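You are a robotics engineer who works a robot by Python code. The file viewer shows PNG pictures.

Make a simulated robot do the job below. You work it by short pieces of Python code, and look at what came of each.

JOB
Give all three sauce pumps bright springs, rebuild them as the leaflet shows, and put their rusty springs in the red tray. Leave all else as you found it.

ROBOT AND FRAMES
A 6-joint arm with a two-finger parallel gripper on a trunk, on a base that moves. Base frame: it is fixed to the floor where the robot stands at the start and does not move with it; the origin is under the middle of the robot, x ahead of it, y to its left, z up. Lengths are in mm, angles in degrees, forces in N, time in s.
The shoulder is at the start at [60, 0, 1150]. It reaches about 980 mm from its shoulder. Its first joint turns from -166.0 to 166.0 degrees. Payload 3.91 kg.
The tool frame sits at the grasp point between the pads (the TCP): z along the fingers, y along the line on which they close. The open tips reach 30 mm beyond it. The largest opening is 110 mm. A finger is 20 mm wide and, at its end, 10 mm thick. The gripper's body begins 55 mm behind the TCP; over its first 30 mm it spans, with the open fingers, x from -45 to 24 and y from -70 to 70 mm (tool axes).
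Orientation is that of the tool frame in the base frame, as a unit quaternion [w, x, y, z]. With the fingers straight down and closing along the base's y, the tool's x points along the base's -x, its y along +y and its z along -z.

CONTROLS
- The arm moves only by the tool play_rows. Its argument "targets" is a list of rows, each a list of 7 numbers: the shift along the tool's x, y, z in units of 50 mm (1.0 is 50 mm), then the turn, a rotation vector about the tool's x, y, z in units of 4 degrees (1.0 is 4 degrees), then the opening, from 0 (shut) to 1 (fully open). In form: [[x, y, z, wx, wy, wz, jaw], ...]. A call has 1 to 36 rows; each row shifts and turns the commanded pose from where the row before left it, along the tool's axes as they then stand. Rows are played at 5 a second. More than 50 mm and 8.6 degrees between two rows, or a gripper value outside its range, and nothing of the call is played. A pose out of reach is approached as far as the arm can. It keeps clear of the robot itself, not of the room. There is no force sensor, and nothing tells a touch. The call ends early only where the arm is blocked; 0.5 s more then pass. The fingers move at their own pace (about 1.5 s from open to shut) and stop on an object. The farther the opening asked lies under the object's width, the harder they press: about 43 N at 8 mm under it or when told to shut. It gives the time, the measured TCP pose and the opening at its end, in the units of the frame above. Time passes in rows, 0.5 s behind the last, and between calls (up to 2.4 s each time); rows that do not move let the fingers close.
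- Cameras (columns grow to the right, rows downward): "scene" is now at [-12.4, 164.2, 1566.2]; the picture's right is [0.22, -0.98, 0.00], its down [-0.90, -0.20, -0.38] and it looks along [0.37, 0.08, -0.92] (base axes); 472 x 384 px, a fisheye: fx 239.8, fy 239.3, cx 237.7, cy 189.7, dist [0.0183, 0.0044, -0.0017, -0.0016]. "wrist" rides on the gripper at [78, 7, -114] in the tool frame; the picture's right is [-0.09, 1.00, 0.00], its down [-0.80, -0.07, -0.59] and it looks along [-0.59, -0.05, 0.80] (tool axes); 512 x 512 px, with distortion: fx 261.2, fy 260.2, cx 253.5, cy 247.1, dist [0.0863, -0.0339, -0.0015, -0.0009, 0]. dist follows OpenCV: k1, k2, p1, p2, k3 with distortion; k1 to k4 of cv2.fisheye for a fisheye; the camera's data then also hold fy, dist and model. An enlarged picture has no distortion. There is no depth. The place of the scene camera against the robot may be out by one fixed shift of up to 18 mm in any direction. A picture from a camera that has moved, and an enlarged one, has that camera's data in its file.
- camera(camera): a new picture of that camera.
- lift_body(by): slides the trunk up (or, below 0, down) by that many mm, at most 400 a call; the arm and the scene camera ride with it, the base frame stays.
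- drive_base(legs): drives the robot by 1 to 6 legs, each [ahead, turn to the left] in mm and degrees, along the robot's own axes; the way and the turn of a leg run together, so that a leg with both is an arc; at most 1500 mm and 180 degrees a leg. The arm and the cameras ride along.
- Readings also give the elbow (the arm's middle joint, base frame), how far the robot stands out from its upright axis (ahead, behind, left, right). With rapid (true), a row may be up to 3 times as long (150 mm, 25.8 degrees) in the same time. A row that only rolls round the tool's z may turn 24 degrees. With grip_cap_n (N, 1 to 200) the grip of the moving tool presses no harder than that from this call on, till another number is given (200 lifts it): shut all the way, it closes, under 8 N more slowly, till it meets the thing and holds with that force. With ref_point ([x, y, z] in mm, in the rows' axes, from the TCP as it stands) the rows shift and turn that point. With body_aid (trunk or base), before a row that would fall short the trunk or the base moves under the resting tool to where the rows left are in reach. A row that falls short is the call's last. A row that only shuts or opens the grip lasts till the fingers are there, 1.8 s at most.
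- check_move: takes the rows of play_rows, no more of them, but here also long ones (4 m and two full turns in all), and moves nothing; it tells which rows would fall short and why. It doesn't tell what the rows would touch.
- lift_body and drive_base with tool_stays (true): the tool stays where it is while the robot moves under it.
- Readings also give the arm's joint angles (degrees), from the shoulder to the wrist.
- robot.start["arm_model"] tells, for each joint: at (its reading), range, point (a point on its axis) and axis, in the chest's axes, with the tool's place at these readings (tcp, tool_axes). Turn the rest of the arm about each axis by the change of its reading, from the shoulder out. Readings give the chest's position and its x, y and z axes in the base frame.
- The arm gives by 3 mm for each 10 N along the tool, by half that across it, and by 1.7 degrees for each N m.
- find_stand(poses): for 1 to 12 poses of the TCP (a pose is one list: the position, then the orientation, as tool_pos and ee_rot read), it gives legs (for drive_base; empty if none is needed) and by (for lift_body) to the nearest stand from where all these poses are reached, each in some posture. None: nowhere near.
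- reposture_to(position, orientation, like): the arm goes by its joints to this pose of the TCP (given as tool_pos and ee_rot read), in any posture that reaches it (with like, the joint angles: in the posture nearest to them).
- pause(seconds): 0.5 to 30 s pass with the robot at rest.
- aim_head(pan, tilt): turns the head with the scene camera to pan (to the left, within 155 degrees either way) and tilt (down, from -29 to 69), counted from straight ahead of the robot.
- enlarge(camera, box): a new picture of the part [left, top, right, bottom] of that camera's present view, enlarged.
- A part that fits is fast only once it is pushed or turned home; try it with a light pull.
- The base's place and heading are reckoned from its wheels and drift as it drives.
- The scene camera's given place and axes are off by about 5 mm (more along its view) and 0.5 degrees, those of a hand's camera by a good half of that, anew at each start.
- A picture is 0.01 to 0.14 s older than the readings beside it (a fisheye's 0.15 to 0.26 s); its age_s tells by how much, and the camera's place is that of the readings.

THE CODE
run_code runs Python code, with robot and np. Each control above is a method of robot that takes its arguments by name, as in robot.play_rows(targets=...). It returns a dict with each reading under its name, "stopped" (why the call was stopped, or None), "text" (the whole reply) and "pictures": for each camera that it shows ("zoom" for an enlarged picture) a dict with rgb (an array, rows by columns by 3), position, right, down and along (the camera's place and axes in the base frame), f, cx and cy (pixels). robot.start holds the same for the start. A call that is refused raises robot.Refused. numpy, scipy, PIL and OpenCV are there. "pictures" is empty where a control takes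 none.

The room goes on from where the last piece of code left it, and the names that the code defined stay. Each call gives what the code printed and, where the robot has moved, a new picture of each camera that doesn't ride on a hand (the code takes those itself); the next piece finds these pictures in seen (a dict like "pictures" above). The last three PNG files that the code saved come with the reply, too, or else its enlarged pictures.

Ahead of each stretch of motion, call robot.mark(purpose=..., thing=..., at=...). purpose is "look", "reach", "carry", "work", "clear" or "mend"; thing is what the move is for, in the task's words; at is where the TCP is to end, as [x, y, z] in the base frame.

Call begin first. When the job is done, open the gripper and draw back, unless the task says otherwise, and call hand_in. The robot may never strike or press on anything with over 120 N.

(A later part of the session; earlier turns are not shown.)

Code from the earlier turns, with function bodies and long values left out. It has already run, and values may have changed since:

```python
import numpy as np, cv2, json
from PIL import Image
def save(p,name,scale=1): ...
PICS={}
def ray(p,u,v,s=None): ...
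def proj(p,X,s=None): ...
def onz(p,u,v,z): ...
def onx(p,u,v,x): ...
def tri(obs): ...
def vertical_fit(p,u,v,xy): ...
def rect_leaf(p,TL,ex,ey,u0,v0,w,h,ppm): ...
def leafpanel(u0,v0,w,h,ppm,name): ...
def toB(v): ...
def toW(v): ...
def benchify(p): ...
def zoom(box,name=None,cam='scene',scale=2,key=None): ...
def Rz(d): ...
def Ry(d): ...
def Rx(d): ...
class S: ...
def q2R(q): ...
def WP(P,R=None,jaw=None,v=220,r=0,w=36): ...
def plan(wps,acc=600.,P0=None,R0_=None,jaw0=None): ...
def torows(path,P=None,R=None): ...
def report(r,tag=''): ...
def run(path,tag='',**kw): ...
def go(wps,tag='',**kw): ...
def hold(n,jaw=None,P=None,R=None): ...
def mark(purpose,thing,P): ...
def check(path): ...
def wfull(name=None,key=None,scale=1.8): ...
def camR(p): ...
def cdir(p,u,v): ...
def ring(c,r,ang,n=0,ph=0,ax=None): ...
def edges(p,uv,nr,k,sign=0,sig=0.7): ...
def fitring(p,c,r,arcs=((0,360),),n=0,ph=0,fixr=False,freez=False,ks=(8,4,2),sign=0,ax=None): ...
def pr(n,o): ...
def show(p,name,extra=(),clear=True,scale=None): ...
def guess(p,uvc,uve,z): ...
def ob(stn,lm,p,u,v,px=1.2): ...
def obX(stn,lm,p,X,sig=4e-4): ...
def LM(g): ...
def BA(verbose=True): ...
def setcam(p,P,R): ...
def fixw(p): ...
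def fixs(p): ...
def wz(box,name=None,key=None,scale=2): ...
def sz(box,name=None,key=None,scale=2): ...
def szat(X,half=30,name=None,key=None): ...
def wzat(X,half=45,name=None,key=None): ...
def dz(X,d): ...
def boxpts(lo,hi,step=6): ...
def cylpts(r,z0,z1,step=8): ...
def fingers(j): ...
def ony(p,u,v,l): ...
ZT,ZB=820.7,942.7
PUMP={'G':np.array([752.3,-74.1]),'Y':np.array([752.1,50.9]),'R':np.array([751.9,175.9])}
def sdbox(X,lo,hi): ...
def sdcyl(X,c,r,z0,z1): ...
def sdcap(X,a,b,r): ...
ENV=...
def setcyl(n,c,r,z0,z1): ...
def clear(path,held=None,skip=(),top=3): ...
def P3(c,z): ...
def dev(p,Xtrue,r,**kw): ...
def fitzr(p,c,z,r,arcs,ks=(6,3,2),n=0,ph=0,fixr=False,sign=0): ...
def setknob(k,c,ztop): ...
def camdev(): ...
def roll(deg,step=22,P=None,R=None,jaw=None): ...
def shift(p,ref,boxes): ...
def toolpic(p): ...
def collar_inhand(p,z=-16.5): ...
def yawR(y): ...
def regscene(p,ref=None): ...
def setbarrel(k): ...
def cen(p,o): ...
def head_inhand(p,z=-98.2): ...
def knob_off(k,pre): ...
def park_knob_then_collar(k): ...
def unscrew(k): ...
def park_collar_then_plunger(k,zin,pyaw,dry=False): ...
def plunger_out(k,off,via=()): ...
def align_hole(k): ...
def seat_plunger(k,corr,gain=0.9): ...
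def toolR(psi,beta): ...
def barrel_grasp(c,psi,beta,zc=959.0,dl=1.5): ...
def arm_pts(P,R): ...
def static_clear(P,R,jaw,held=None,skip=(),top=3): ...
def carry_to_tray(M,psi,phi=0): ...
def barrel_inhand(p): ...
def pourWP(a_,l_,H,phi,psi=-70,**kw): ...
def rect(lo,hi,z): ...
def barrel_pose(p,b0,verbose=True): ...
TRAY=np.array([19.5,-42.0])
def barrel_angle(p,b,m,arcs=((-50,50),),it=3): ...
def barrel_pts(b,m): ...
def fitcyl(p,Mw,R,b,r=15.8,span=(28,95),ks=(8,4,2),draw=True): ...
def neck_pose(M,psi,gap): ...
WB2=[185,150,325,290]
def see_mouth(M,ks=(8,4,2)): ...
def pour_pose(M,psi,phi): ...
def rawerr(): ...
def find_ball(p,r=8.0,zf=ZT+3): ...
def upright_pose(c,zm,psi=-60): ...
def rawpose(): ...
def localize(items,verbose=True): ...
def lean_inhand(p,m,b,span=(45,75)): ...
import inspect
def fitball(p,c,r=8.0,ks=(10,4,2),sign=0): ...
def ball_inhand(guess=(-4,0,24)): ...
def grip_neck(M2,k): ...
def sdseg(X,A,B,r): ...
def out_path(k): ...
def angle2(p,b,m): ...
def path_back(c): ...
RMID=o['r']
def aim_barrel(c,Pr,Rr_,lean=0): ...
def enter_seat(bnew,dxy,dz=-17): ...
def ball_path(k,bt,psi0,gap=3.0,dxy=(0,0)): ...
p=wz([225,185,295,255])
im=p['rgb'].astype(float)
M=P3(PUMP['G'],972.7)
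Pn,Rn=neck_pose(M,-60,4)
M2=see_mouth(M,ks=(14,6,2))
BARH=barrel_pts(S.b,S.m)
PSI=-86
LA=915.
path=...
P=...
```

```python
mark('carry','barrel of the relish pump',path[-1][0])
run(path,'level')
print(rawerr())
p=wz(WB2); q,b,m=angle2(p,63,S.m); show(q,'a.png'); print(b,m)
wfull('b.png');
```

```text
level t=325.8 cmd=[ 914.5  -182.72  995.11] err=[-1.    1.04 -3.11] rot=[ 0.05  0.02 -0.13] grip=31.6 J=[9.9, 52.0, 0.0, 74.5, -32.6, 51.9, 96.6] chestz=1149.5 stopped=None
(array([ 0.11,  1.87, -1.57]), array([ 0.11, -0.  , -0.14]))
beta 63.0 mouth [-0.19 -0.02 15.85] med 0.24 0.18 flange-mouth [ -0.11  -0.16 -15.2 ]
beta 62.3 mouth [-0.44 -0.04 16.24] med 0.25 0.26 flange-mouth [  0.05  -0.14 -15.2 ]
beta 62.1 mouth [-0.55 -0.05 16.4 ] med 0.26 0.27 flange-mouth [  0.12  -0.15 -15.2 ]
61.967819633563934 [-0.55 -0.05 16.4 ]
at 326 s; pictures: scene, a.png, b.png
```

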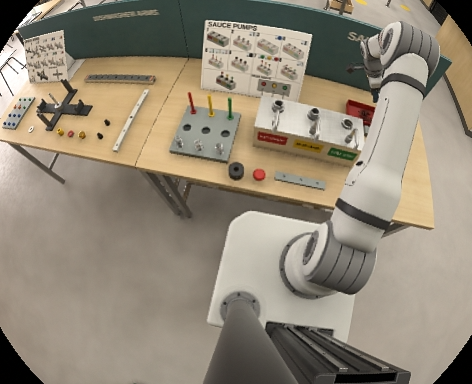

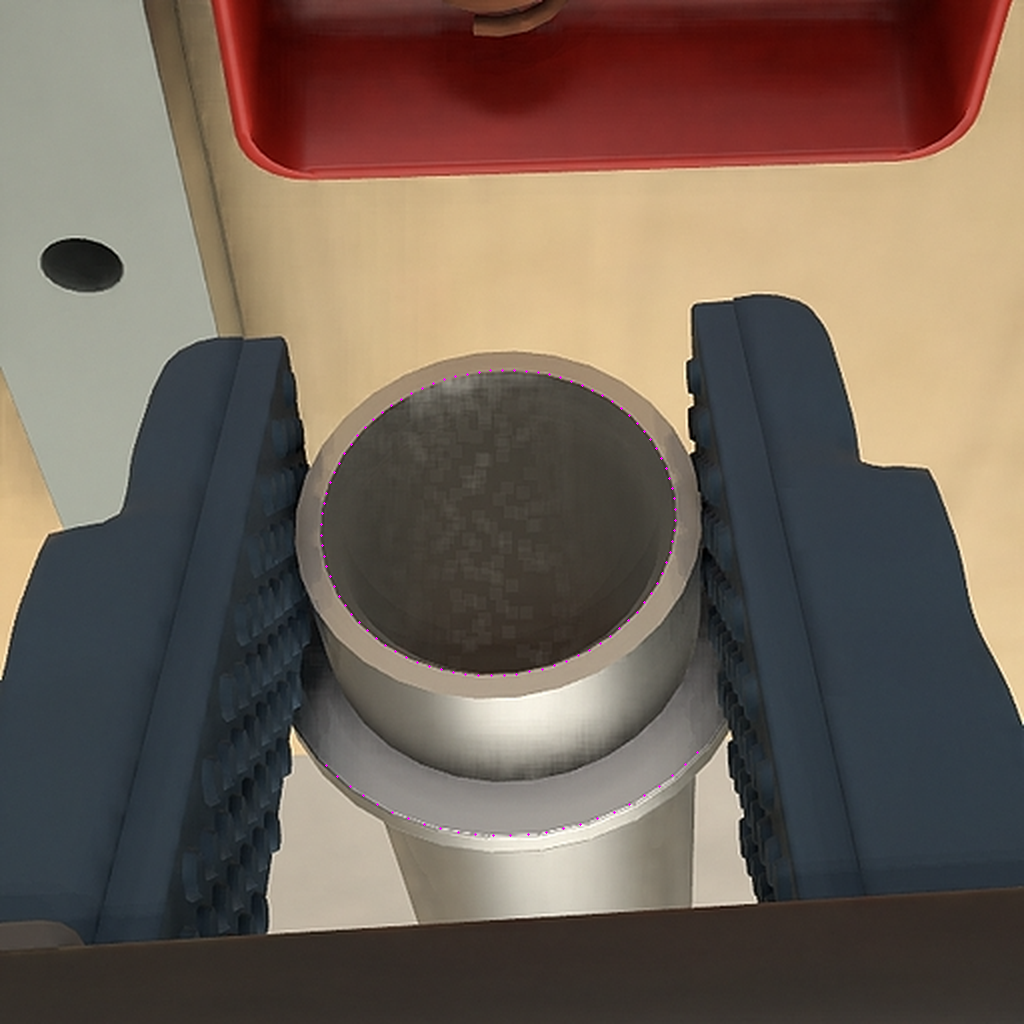

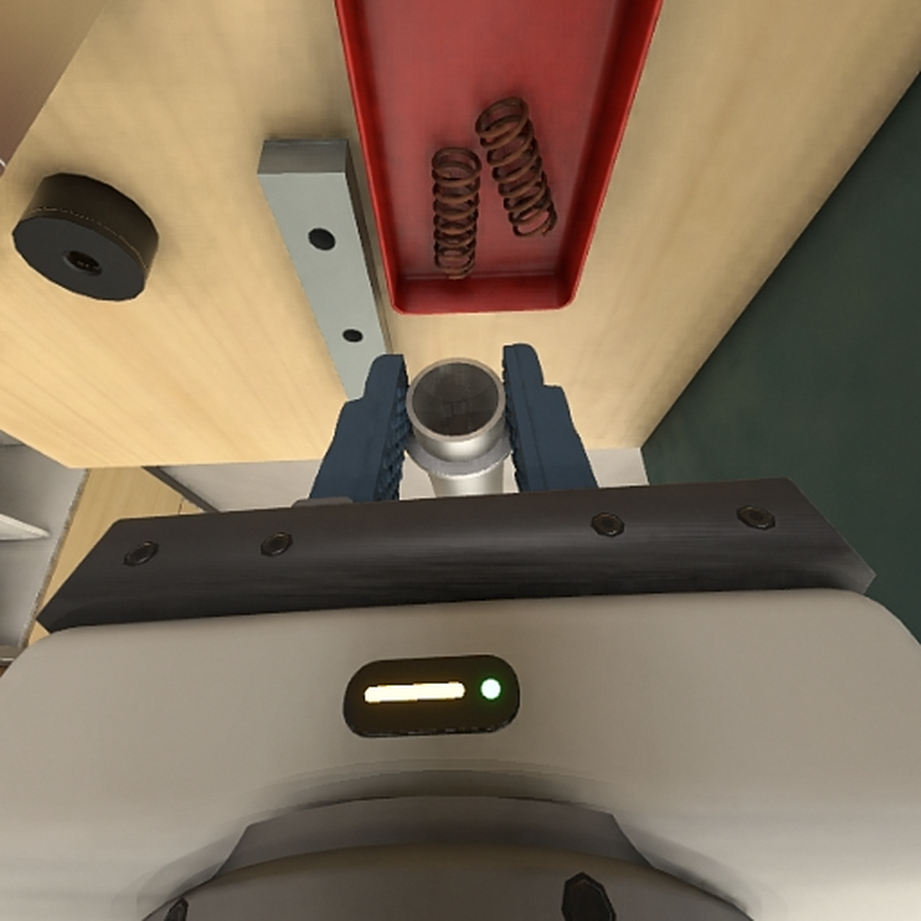

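```python
S.b=62.2; S.m=np.array([-0.5,-0.05,16.3]); BARH=barrel_pts(S.b,S.m); TRAY[:]=(-50,145.5)
path=plan([pourWP(LA,-202,72,0,psi=PSI,r=15,v=130),pourWP(LA,-219,52,21,psi=PSI,v=60,w=18)])
d=clear(path,held=(BARH,31.5),top=4); assert d>4
mark('work','rusty spring of the relish pump',path[-1][0])
run(path,'tip21')
print(rawerr()); wfull('a.png');
```

```text
rows 10 clear: [(('fing', 'tray'), np.float64(6.1), 9), (('held', 'old2'), np.float64(11.5), 9), (('fing', 'old2'), np.float64(12.7), 9), (('fing', 'old1'), np.float64(13.3), 9)]
tip21 t=328.3 cmd=[ 914.17 -206.43  883.06] err=[-0.95  3.94 -1.16] rot=[0.49 0.07 0.12] grip=31.6 J=[6.5, 66.1, 0.0, 74.0, -66.2, 53.4, 128.1] chestz=1149.5 stopped=None
(array([-1.29,  2.38,  1.43]), array([0.24, 0.18, 0.07]))
at 329 s; pictures: scene, a.png
```

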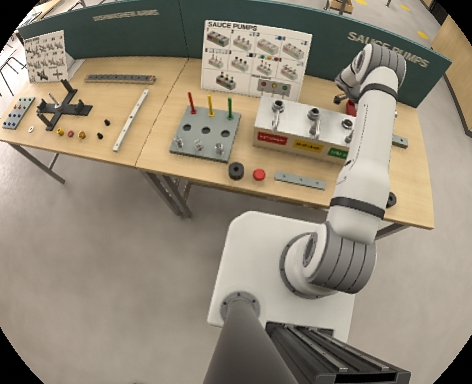

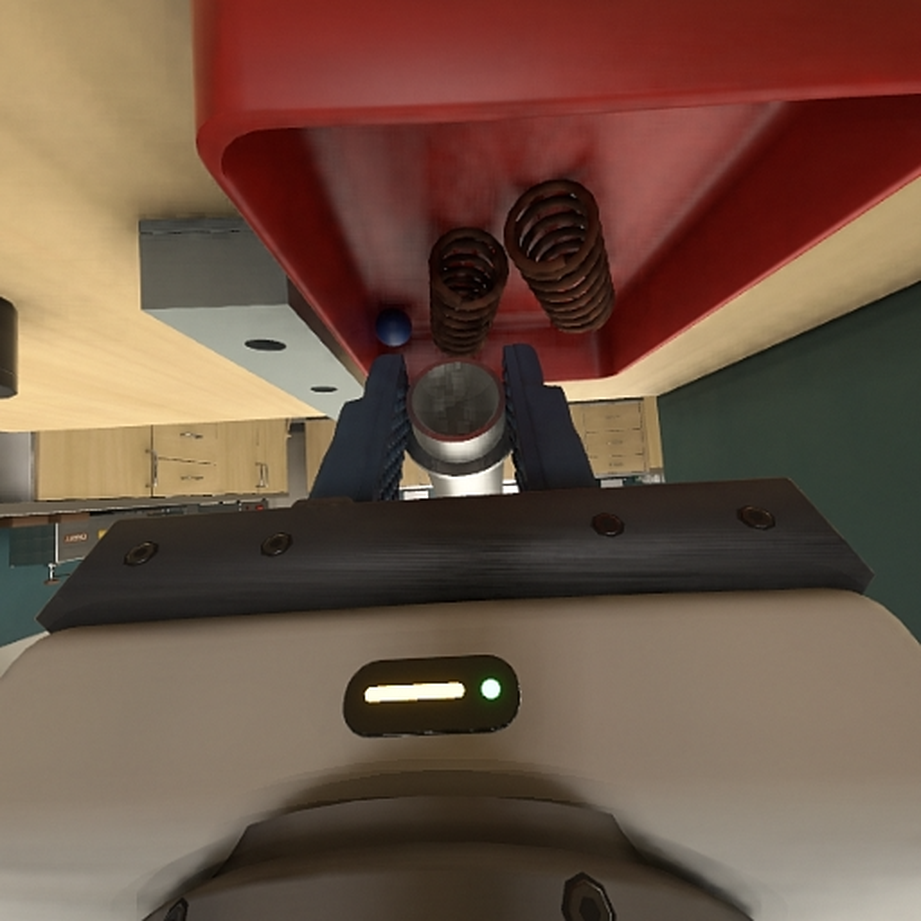

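```python
p=wz([176,100,336,260]); fb=find_ball(p); print(fb); B,o=fitball(p,fb[0][2],ks=(14,6,3)); show(p,'a.png',extra=[rect((883,-277.5),(985,-126.5),857),rect((883,-277.5),(985,-126.5),823.7)])
```

```text
[(array([143., 274.]), np.int32(2035), array([ 891.88, -280.5 ,  831.7 ])), (array([124., 348.]), np.int32(2034), array([ 876.72, -358.65,  831.7 ]))]
ball [ 892.63 -274.49  831.7 ] r 7.85 med 0.30 ok 0.98
at 329 s; pictures: a.png
```

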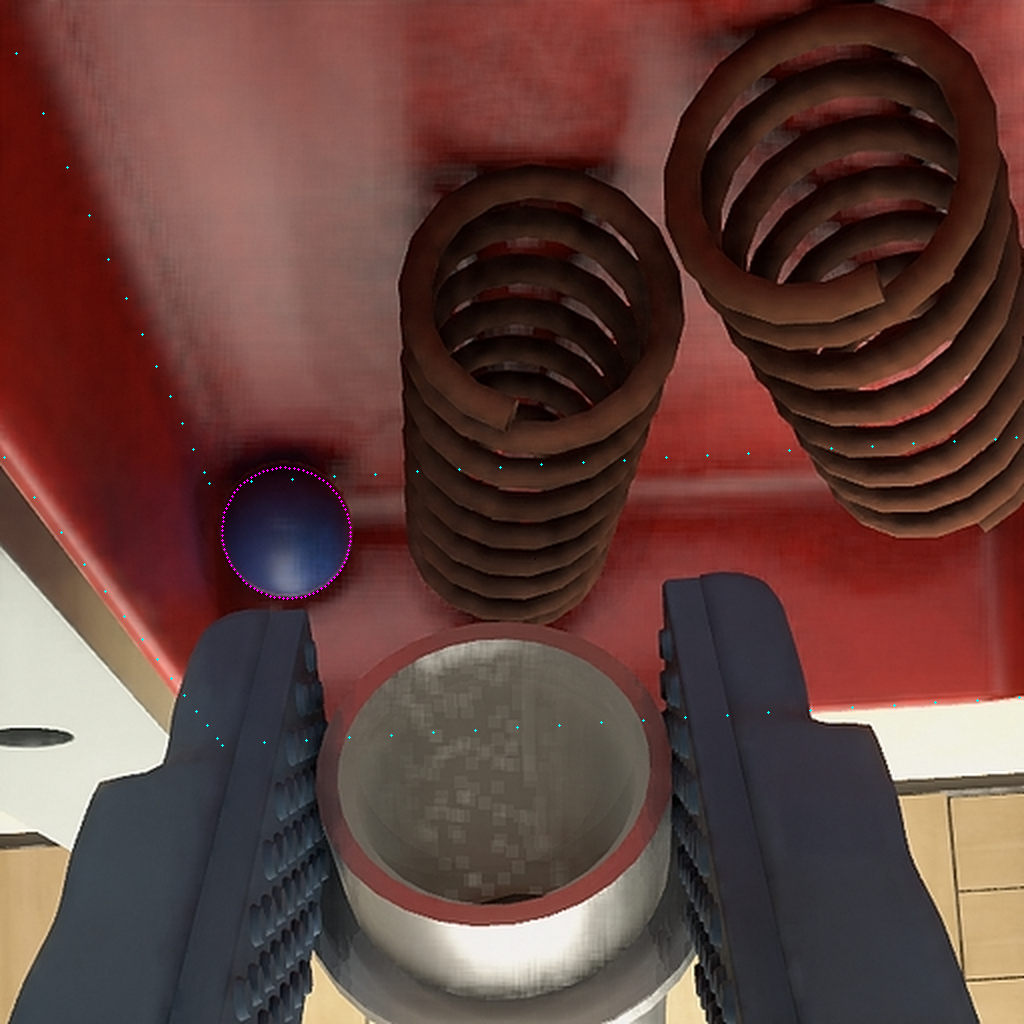

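```python
ENV['ball']=lambda X: np.linalg.norm(X-np.array([892.6,-269.5,831.7]),axis=1)-8
path=plan([pourWP(935,-200,62,22,psi=PSI,v=90,r=14),pourWP(952,-185,57,27,psi=PSI,v=80,w=18,r=4),pourWP(953,-184,52,36,psi=PSI,v=60,w=16)])
d=clear(path,held=(BARH,31.5),top=6); check(path)
print(static_clear(path[-1][0],path[-1][1],31.5,held=BARH,top=5))
```

```text
rows 7 clear: [(('fing', 'tray'), np.float64(5.6), 6), (('fing', 'old1'), np.float64(11.2), 6), (('held', 'old2'), np.float64(13.8), 0), (('held', 'old1'), np.float64(14.3), 6), (('body', 'leaflet'), np.float64(15.1), 6), (('cam', 'table'), np.float64(15.6), 6)]
7 every row is in reach
([(5.6, 'fing', 'tray'), (10.7, 'fore', 'leaflet'), (11.2, 'fing', 'old1'), (14.3, 'held', 'old1'), (15.1, 'body', 'leaflet')], 704, 70)
at 329 s; pictures: scene
```

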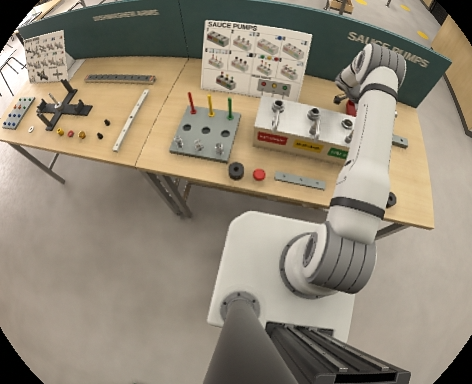

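```python
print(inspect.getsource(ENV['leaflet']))
PSI2=-75
path=plan([pourWP(937,-200,62,22,psi=-81,v=90,r=14),pourWP(953,-185,58,27,psi=PSI2,v=80,w=18,r=4),pourWP(954,-183,53,36,psi=PSI2,v=60,w=16)])
d=clear(path,held=(BARH,31.5),top=6); check(path)
print(static_clear(path[-1][0],path[-1][1],31.5,held=BARH,top=7))
```

```text
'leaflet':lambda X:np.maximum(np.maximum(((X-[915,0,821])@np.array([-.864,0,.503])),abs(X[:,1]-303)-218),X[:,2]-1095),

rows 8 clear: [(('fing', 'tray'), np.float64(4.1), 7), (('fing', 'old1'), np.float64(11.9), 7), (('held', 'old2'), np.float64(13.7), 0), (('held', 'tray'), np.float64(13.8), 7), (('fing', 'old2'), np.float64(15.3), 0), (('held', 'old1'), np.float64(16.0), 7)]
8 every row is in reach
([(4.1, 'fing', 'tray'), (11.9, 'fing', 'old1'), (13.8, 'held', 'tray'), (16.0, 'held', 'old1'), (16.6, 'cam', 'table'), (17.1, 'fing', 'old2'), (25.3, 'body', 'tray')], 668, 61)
at 329 s; pictures: scene
```

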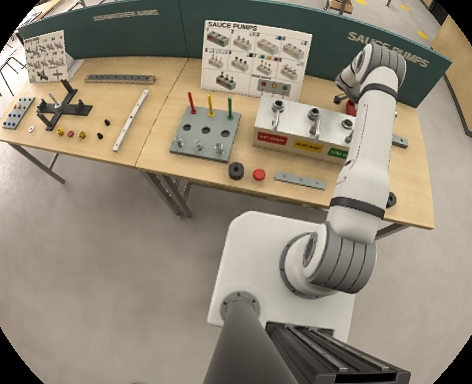

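```python
run(path,'tip36')
print(rawerr()); p=wz([176,140,336,300]); show(p,'a.png')
```

```text
tip36 t=331.0 cmd=[ 950.21 -168.65  880.45] err=[-2.06  1.99 -1.05] rot=[0.05 0.05 0.09] grip=31.6 J=[1.0, 71.0, 0.0, 72.3, -85.5, 59.8, 138.3] chestz=1150.8 stopped=None
(array([-0.63,  1.97,  0.03]), array([0.07, 0.15, 0.14]))
at 331 s; pictures: scene, a.png
```

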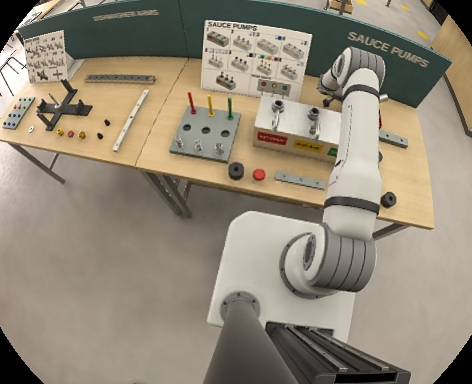

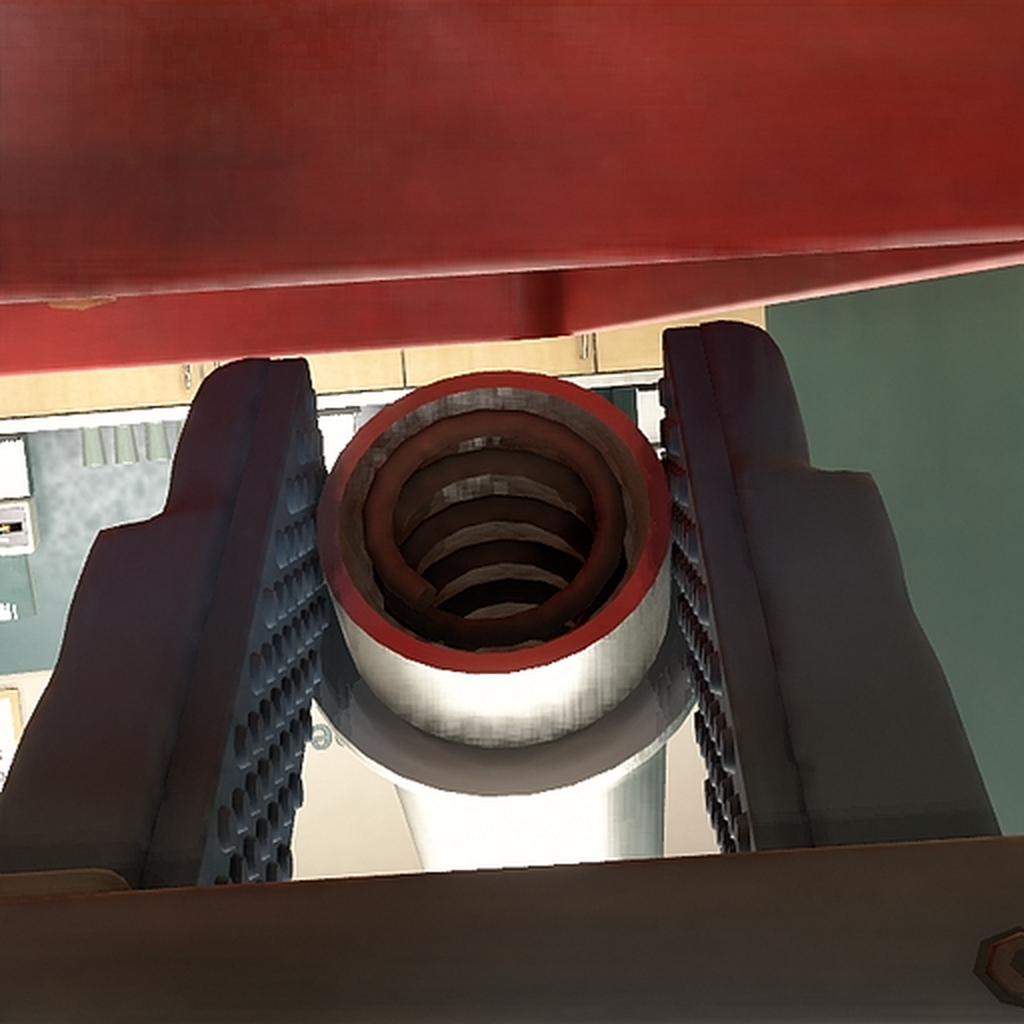

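```python
report(robot.pause(seconds=0.5),'pause'); p=wz([176,140,336,300]); show(p,'a.png')
```

```text
pause t=331.5 cmd=[ 950.21 -168.65  880.45] err=[-1.79  1.53 -1.15] rot=[0.04 0.14 0.23] grip=31.6 J=[1.0, 71.1, 0.0, 72.1, -85.4, 59.8, 138.1] chestz=1150.8 stopped=None
at 332 s; pictures: scene, a.png
```

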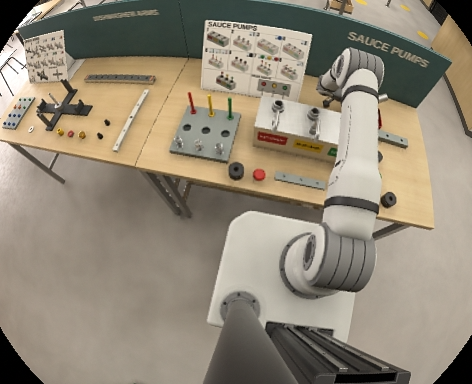

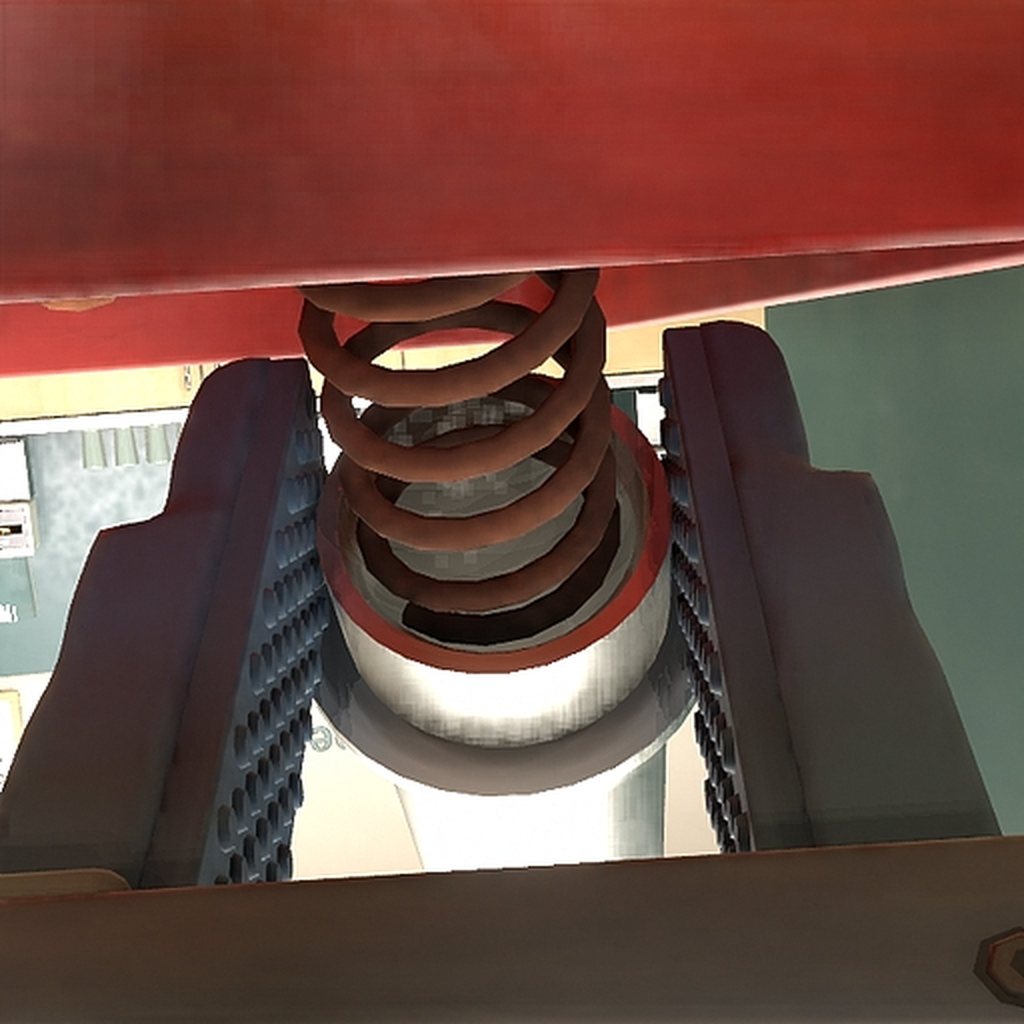

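```python
path=plan([pourWP(965,-194,64,35,psi=PSI2,w=18,v=45,r=4),pourWP(958,-200,96,22,psi=PSI2,w=24,v=80)])
d=clear(path,held=(BARH,31.5),top=5); assert d>4
run(path,'drawback')
p=wfull('a.png'); p=wz(WB2); q,b,m=angle2(p,62.2,S.m)
```

```text
rows 6 clear: [(('fing', 'tray'), np.float64(3.6), 0), (('held', 'tray'), np.float64(13.5), 0), (('fing', 'old1'), np.float64(14.1), 0), (('held', 'old1'), np.float64(18.6), 0), (('fing', 'old2'), np.float64(19.4), 0)]
Traceback (most recent call last):
  File "code144", line 2, in <module>
    d=clear(path,held=(BARH,31.5),top=5); assert d>4
                                                 ^^^
AssertionError
at 332 s; pictures: none, as the robot has not moved
```

```python
path=plan([pourWP(956,-187,60,36,psi=PSI2,w=18,v=45,r=4),pourWP(965,-195,66,35,psi=PSI2,w=18,v=50,r=5),pourWP(958,-200,96,22,psi=PSI2,w=24,v=80)])
d=clear(path,held=(BARH,31.5),top=5); assert d>4
run(path,'drawback')
p=wfull('a.png'); p=wz(WB2); q,b,m=angle2(p,62.2,S.m)
```

```text
rows 6 clear: [(('fing', 'tray'), np.float64(4.6), 0), (('held', 'tray'), np.float64(14.5), 0), (('fing', 'old1'), np.float64(15.2), 0), (('held', 'old1'), np.float64(19.3), 0), (('fing', 'old2'), np.float64(19.8), 0)]
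drawback t=333.2 cmd=[ 954.74 -187.65  926.84] err=[-0.92  2.16 -0.74] rot=[ 0.16  0.31 -0.21] grip=31.6 J=[4.9, 62.9, 0.0, 73.0, -69.3, 50.1, 120.8] chestz=1150.8 stopped=None
beta 62.2 mouth [-0.51 -0.04 16.32] med 0.30 0.21 flange-mouth [  0.35  -0.12 -15.2 ]
beta 62.7 mouth [-0.28 -0.02 15.98] med 0.25 0.21 flange-mouth [  0.22  -0.11 -15.2 ]
beta 62.9 mouth [-0.22 -0.01 15.88] med 0.24 0.20 flange-mouth [  0.17  -0.1  -15.2 ]
at 333 s; pictures: scene, a.png
```

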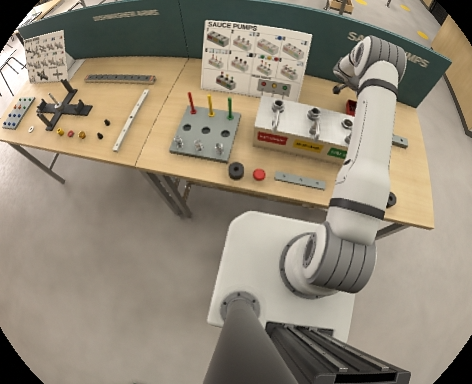

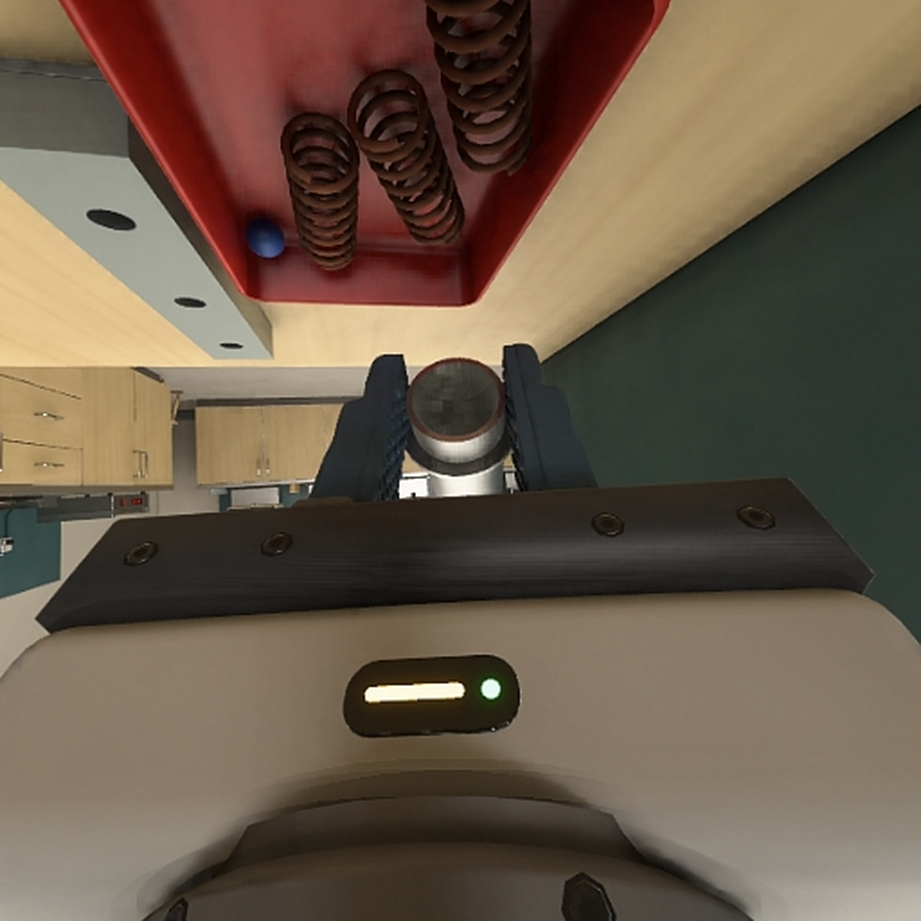

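```python
S.b=63.0; S.m=np.array([-0.22,0,15.9]); BARH=barrel_pts(S.b,S.m)
Pu,Ru=upright_pose(PUMP['G'],954+120+9); Pu=Pu+[0.3,-1.2,0]
path=plan([WP([925,-175,1010],toolR(-73,-17),r=45,w=33),WP([845,-140,1100],toolR(-67,28),r=60,w=33),WP(Pu+[9,-8,28],toolR(-60,S.b-1.5),r=20,w=33),WP(Pu+[0,0,6],Ru,v=70,r=3),WP(Pu,Ru,v=35)])
d=clear(path,held=(BARH,31.5),top=5); check(path); assert d>8
print(min(static_clear(P,R,31.5,held=BARH,top=1)[0][0] for P,R,j in path))
mark('carry','barrel of the relish pump',upright_pose(PUMP['G'],972.7)[0])
run(path+[path[-1]]*2,'overSeat')
print(rawerr())
LMS=[(P3(PUMP['Y'],972.7),13.8,{}),(P3(PUMP['R'],972.7),13.8,{}),(S.L['midL'],RMID,{})]
Pr,Rr_=localize(LMS)
res_=aim_barrel(PUMP['G'],Pr,Rr_); wfull('b.png');
```

```text
rows 21 clear: [(('held', 'bossG'), np.float64(9.0), 20), (('held', 'box'), np.float64(20.3), 20), (('held', 'spoutG'), np.float64(43.6), 20), (('fing', 'tray'), np.float64(46.8), 0), (('held', 'tray'), np.float64(48.9), 0)]
21 every row is in reach
(9.0, 'held', 'bossG')
overSeat t=338.1 cmd=[ 759.63  -87.48 1090.41] err=[-0.97  1.17 -0.11] rot=[ 0.1   0.11 -0.02] grip=31.6 J=[24.3, 50.0, 0.0, 77.4, 33.2, 107.5, 29.2] chestz=1150.8 stopped=None
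(array([-0.9 , -0.32,  1.15]), array([ 0.01,  0.1 , -0.03]))
 lm [752.1  50.9 972.7] [0.01 0.86 0.  ] med 0.63 ok 1.00
 lm [751.9 175.9 972.7] [-0.22  0.64  0.  ] med 0.50 ok 0.96
 lm [676.92 496.37 841.86] [0.23 0.26 0.  ] med 0.25 ok 1.00
real-cmd [-1.13  0.41  0.52] [ 0.05  0.11 -0.01] (raw [-1.03  0.45  0.56] ) n 1
reg (array([0.45, 0.7 ]), 8)
outline: shift -0.61 beta 63.15 r 16.07 med 0.02 ok 0.97 n [ 0.42  0.91 -0.  ]
bottom ring [750.07 -75.12 966.04] r=15.20 ph=0.0 med=0.21 ok=0.96
seat [751.9  -73.84 954.  ] r=16.85 ph=0.0 med=0.23 ok=1.00
mouth [ 751.46  -74.88 1083.54] axis [0. 0. 1.] bottom by outline [751.14 -75.62 966.04]
at 338 s; pictures: scene, a.png, b.png
```

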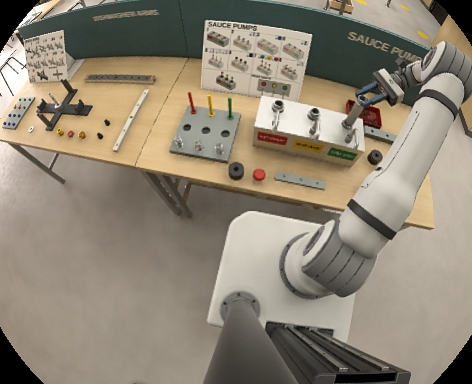

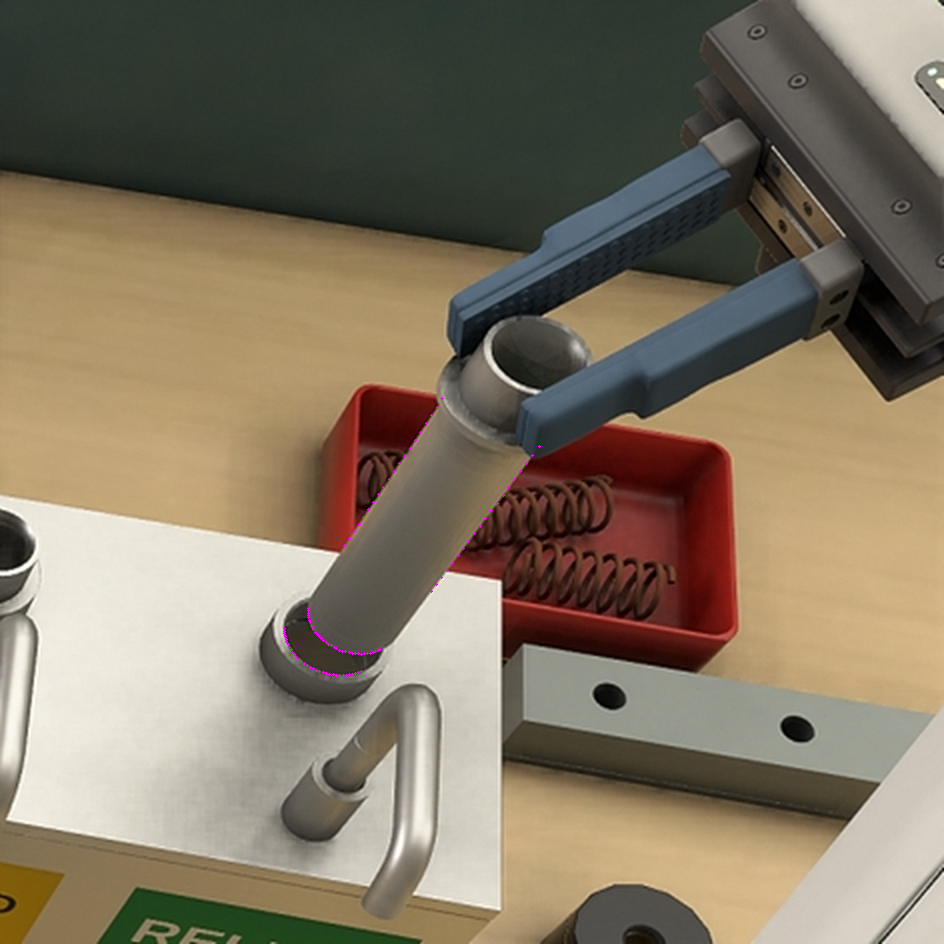

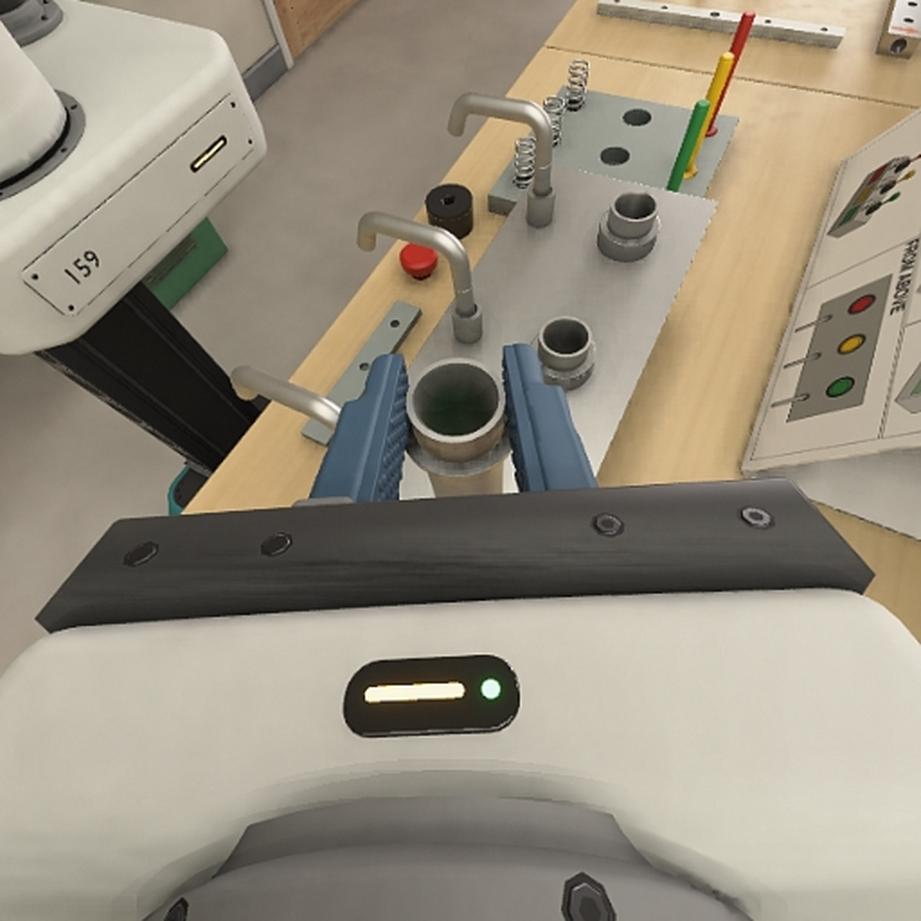

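```python
path=enter_seat(63.15,(1.2,1.2),dz=-18.5)
run(path,'enter')
print(rawerr())
Pr,Rr_=localize(LMS)
ps=regscene(szat(P3(PUMP['G'],1000),36)); x,n,ax=fitcyl(ps,Pr+Rr_@S.m,Rr_,S.b); show(ps,'a.png')
```

```text
enter t=339.4 cmd=[ 761.    -86.57 1071.88] err=[-1.72  2.07  0.02] rot=[-0.03  0.03 -0.02] grip=31.6 J=[24.1, 51.6, 0.0, 77.3, 33.1, 106.0, 28.4] chestz=1150.8 stopped=None
(array([-0.73,  1.14, -0.44]), array([-0.06,  0.  , -0.04]))
 lm [752.1  50.9 972.7] [-0.37  0.54  0.  ] med 0.45 ok 1.00
 lm [751.9 175.9 972.7] [-0.43 -0.09  0.  ] med 0.49 ok 0.98
 lm [676.92 496.37 841.86] [ 0.04 -0.42  0.  ] med 0.25 ok 1.00
real-cmd [-0.7   0.97 -0.09] [-0.02  0.03 -0.  ] (raw [-1.21  1.55 -0.24] ) n 3
outline: shift -0.18 beta 63.10 r 16.05 med 0.04 ok 0.99 n [0.41 0.91 0.  ]
at 339 s; pictures: scene, a.png
```

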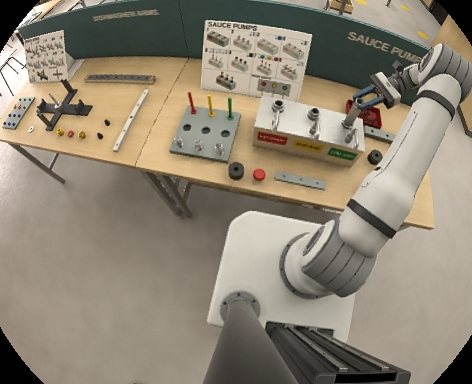

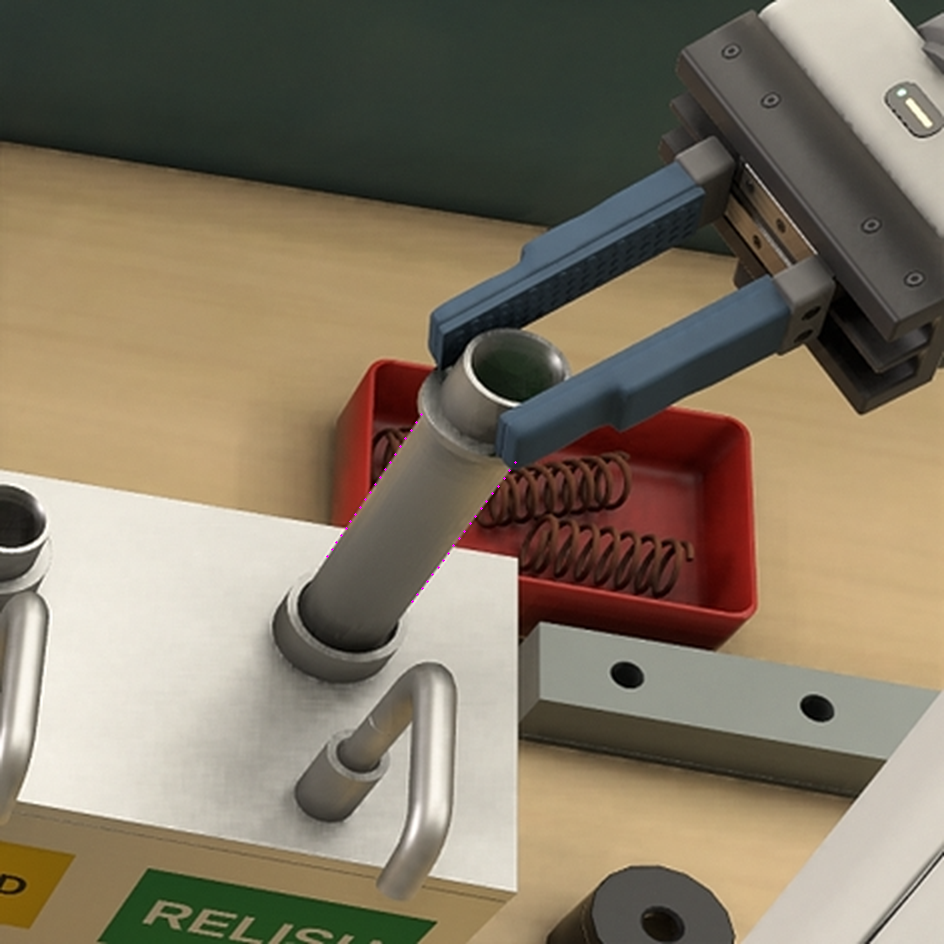

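```python
go([WP([760.7,-87.0,992],v=80),WP([760.6,-87.1,978.4],v=30)],'home')
e=rawerr(); print(e)
Pr,Rr_=localize(LMS[:1]); zm=(Pr+Rr_@S.m)[2]; print('mouth',Pr+Rr_@S.m)
assert zm<974
mark('clear','barrel of the relish pump',S.P)
run(hold(1,50),'release'); setbarrel('G'); ENV.pop('bossG')
M2=see_mouth(P3(PUMP['G'],972.7)+[1,-1,0],ks=(12,6,2)); print(rawerr())
```

```text
home t=341.3 cmd=[760.6 -87.1 978.4] err=[0.05 1.61 2.6 ] rot=[0.15 0.05 0.05] grip=31.6 J=[24.2, 60.5, 0.0, 75.9, 32.2, 100.0, 24.3] chestz=1150.9 stopped=None
(array([-0.16,  0.59,  3.13]), array([0.1 , 0.03, 0.02]))
 lm [752.1  50.9 972.7] [-0.43  1.35  0.  ] med 0.38 ok 0.64
real-cmd [0.06 0.86 2.35] [0.11 0.04 0.03] (raw [-0.1   1.2   2.93] ) n 1
mouth [753.6  -74.03 973.4 ]
release t=342.7 cmd=[760.6 -87.1 978.4] err=[ 0.05  1.01 -0.4 ] rot=[0.15 0.05 0.05] grip=50.6 J=[24.2, 60.7, 0.0, 75.7, 32.2, 100.0, 24.2] chestz=1150.8 stopped=None
mouth [752.04 -75.39 972.51] r=13.80 ph=0.0 med=0.14 ok=0.98
flange [752.14 -75.48 957.31] r=20.50 ph=0.0 med=0.19 ok=1.00
in tool [ 1.26 -1.56 15.53] corner above flange -1.38
(array([ 1.87, -0.1 ,  0.83]), array([ 0.24,  0.01, -0.1 ]))
at 343 s; pictures: scene, a.png
```

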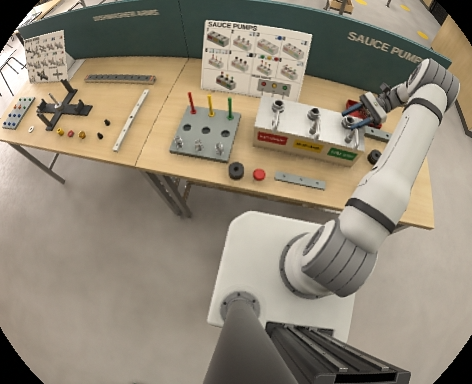

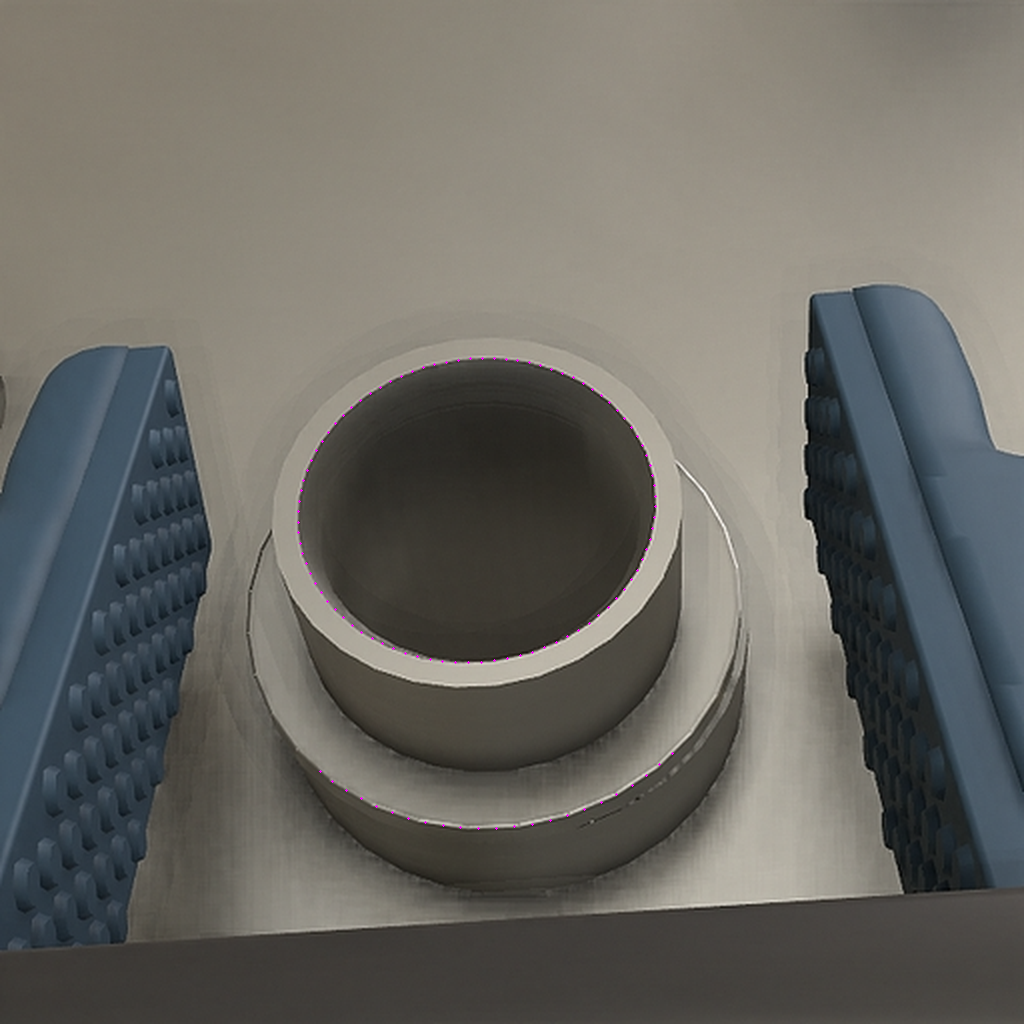

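```python
ENV['old3']=lambda X: sdseg(X,[955,-145,835],[968,-190,835],11.5); ENV['old2']=lambda X: sdseg(X,[920,-211,835],[920,-256,835],11.5)
RT=toolR(-90,0); Pa=np.array([896.,-264.,892.])
path=plan([WP(S.P+[2,-3,36],toolR(-60,62),r=22,v=150),WP([850,-200,985],toolR(-76,24),r=60,w=34,jaw=2),WP(Pa+[0,0,28],RT,r=20,w=34),WP(Pa,v=90)])
d=clear(path,top=4); check(path); print(min(static_clear(P,R,j,top=1)[0][0] for P,R,j in path)); assert d>4
mark('reach','blue ball',[896,-266,868])
run(path,'above corner')
print(rawerr())
p=wzat([893,-269,835],45); fb=find_ball(p); print(fb)
show(p,'a.png',extra=[rect((883,-277.5),(985,-126.5),857),[[892.6,-269.5,831.7]]])
```

```text
rows 14 clear: [(('fing', 'tray'), np.float64(5.0), 13), (('fing', 'barrelG'), np.float64(8.5), 1), (('fing', 'old2'), np.float64(18.5), 13), (('fing', 'ball'), np.float64(22.4), 13)]
14 every row is in reach
(5.0, 'fing', 'tray')
above corner t=345.9 cmd=[ 896. -264.  892.] err=[-0.88  3.16 -1.9 ] rot=[0.06 0.25 0.12] grip=0.0 J=[24.0, 64.8, 0.0, 61.9, 0.0, 53.5, 66.0] chestz=1150.8 stopped=None
(array([ 0.21,  1.04, -0.4 ]), array([0.11, 0.28, 0.06]))
[(array([267., 383.]), np.int32(72687), array([ 892.83, -289.33,  831.7 ]))]
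at 346 s; pictures: scene, a.png
```

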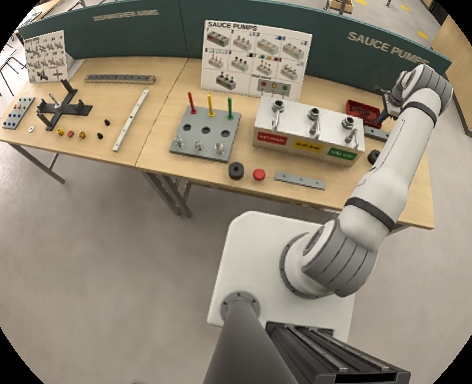

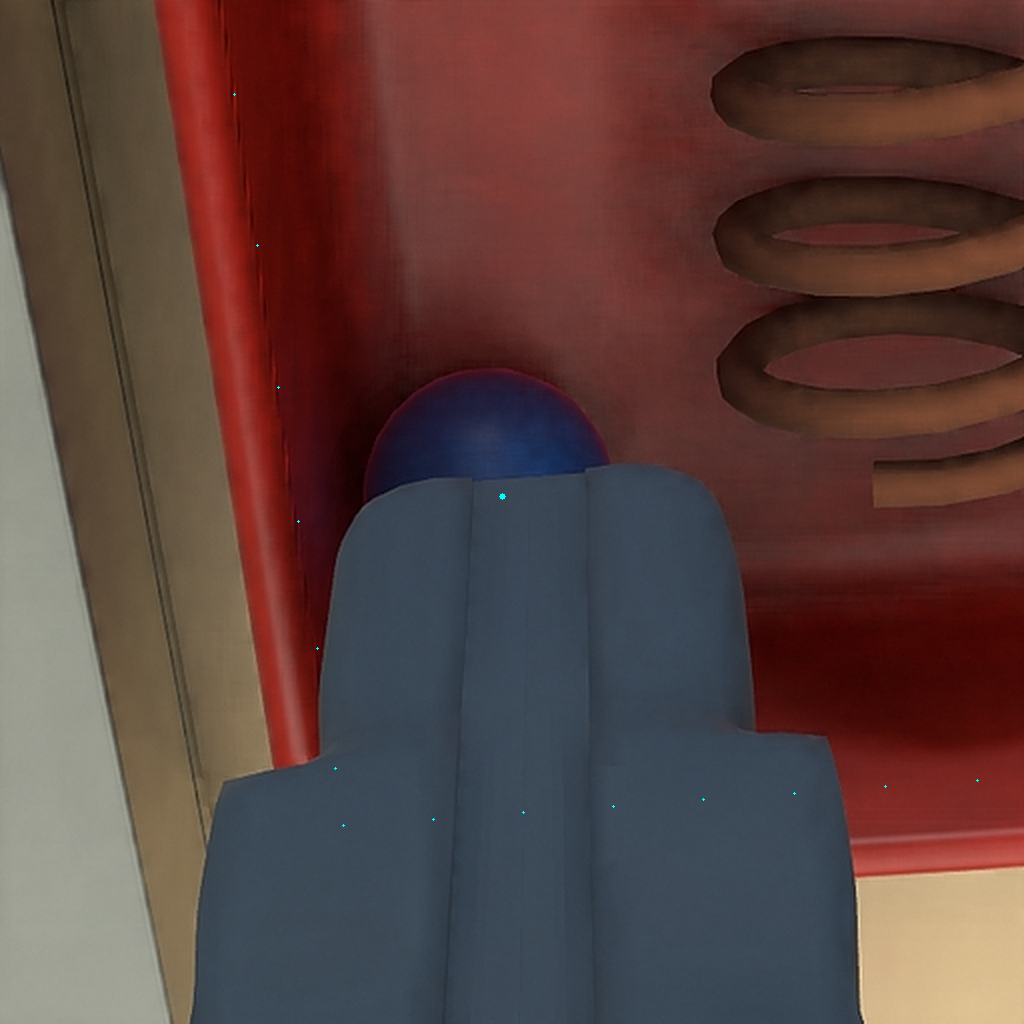

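```python
Pg=np.array([894.9,-267.3,868.9])
mark('work','blue ball',Pg+[1,40,3])
run(plan([WP(Pg+[0,0,18],r=4,v=50),WP(Pg,v=30)],acc=200),'on ball')
print(rawerr(),rawerr())
p=wzat([893,-269,835],45); show(p,'a.png',extra=[rect((883,-277.5),(985,-126.5),857),[[891.7,-269.2,831.7]]])
```

```text
on ball t=347.0 cmd=[ 894.9 -267.3  868.9] err=[0.06 3.09 0.9 ] rot=[0.16 0.01 0.03] grip=0.0 J=[24.3, 66.9, 0.0, 61.0, 0.1, 52.1, 65.7] chestz=1150.2 stopped=None
(array([0.93, 1.04, 1.6 ]), array([0.03, 0.03, 0.09])) (array([0.93, 1.04, 1.6 ]), array([0.03, 0.03, 0.09]))
at 347 s; pictures: scene, a.png
```

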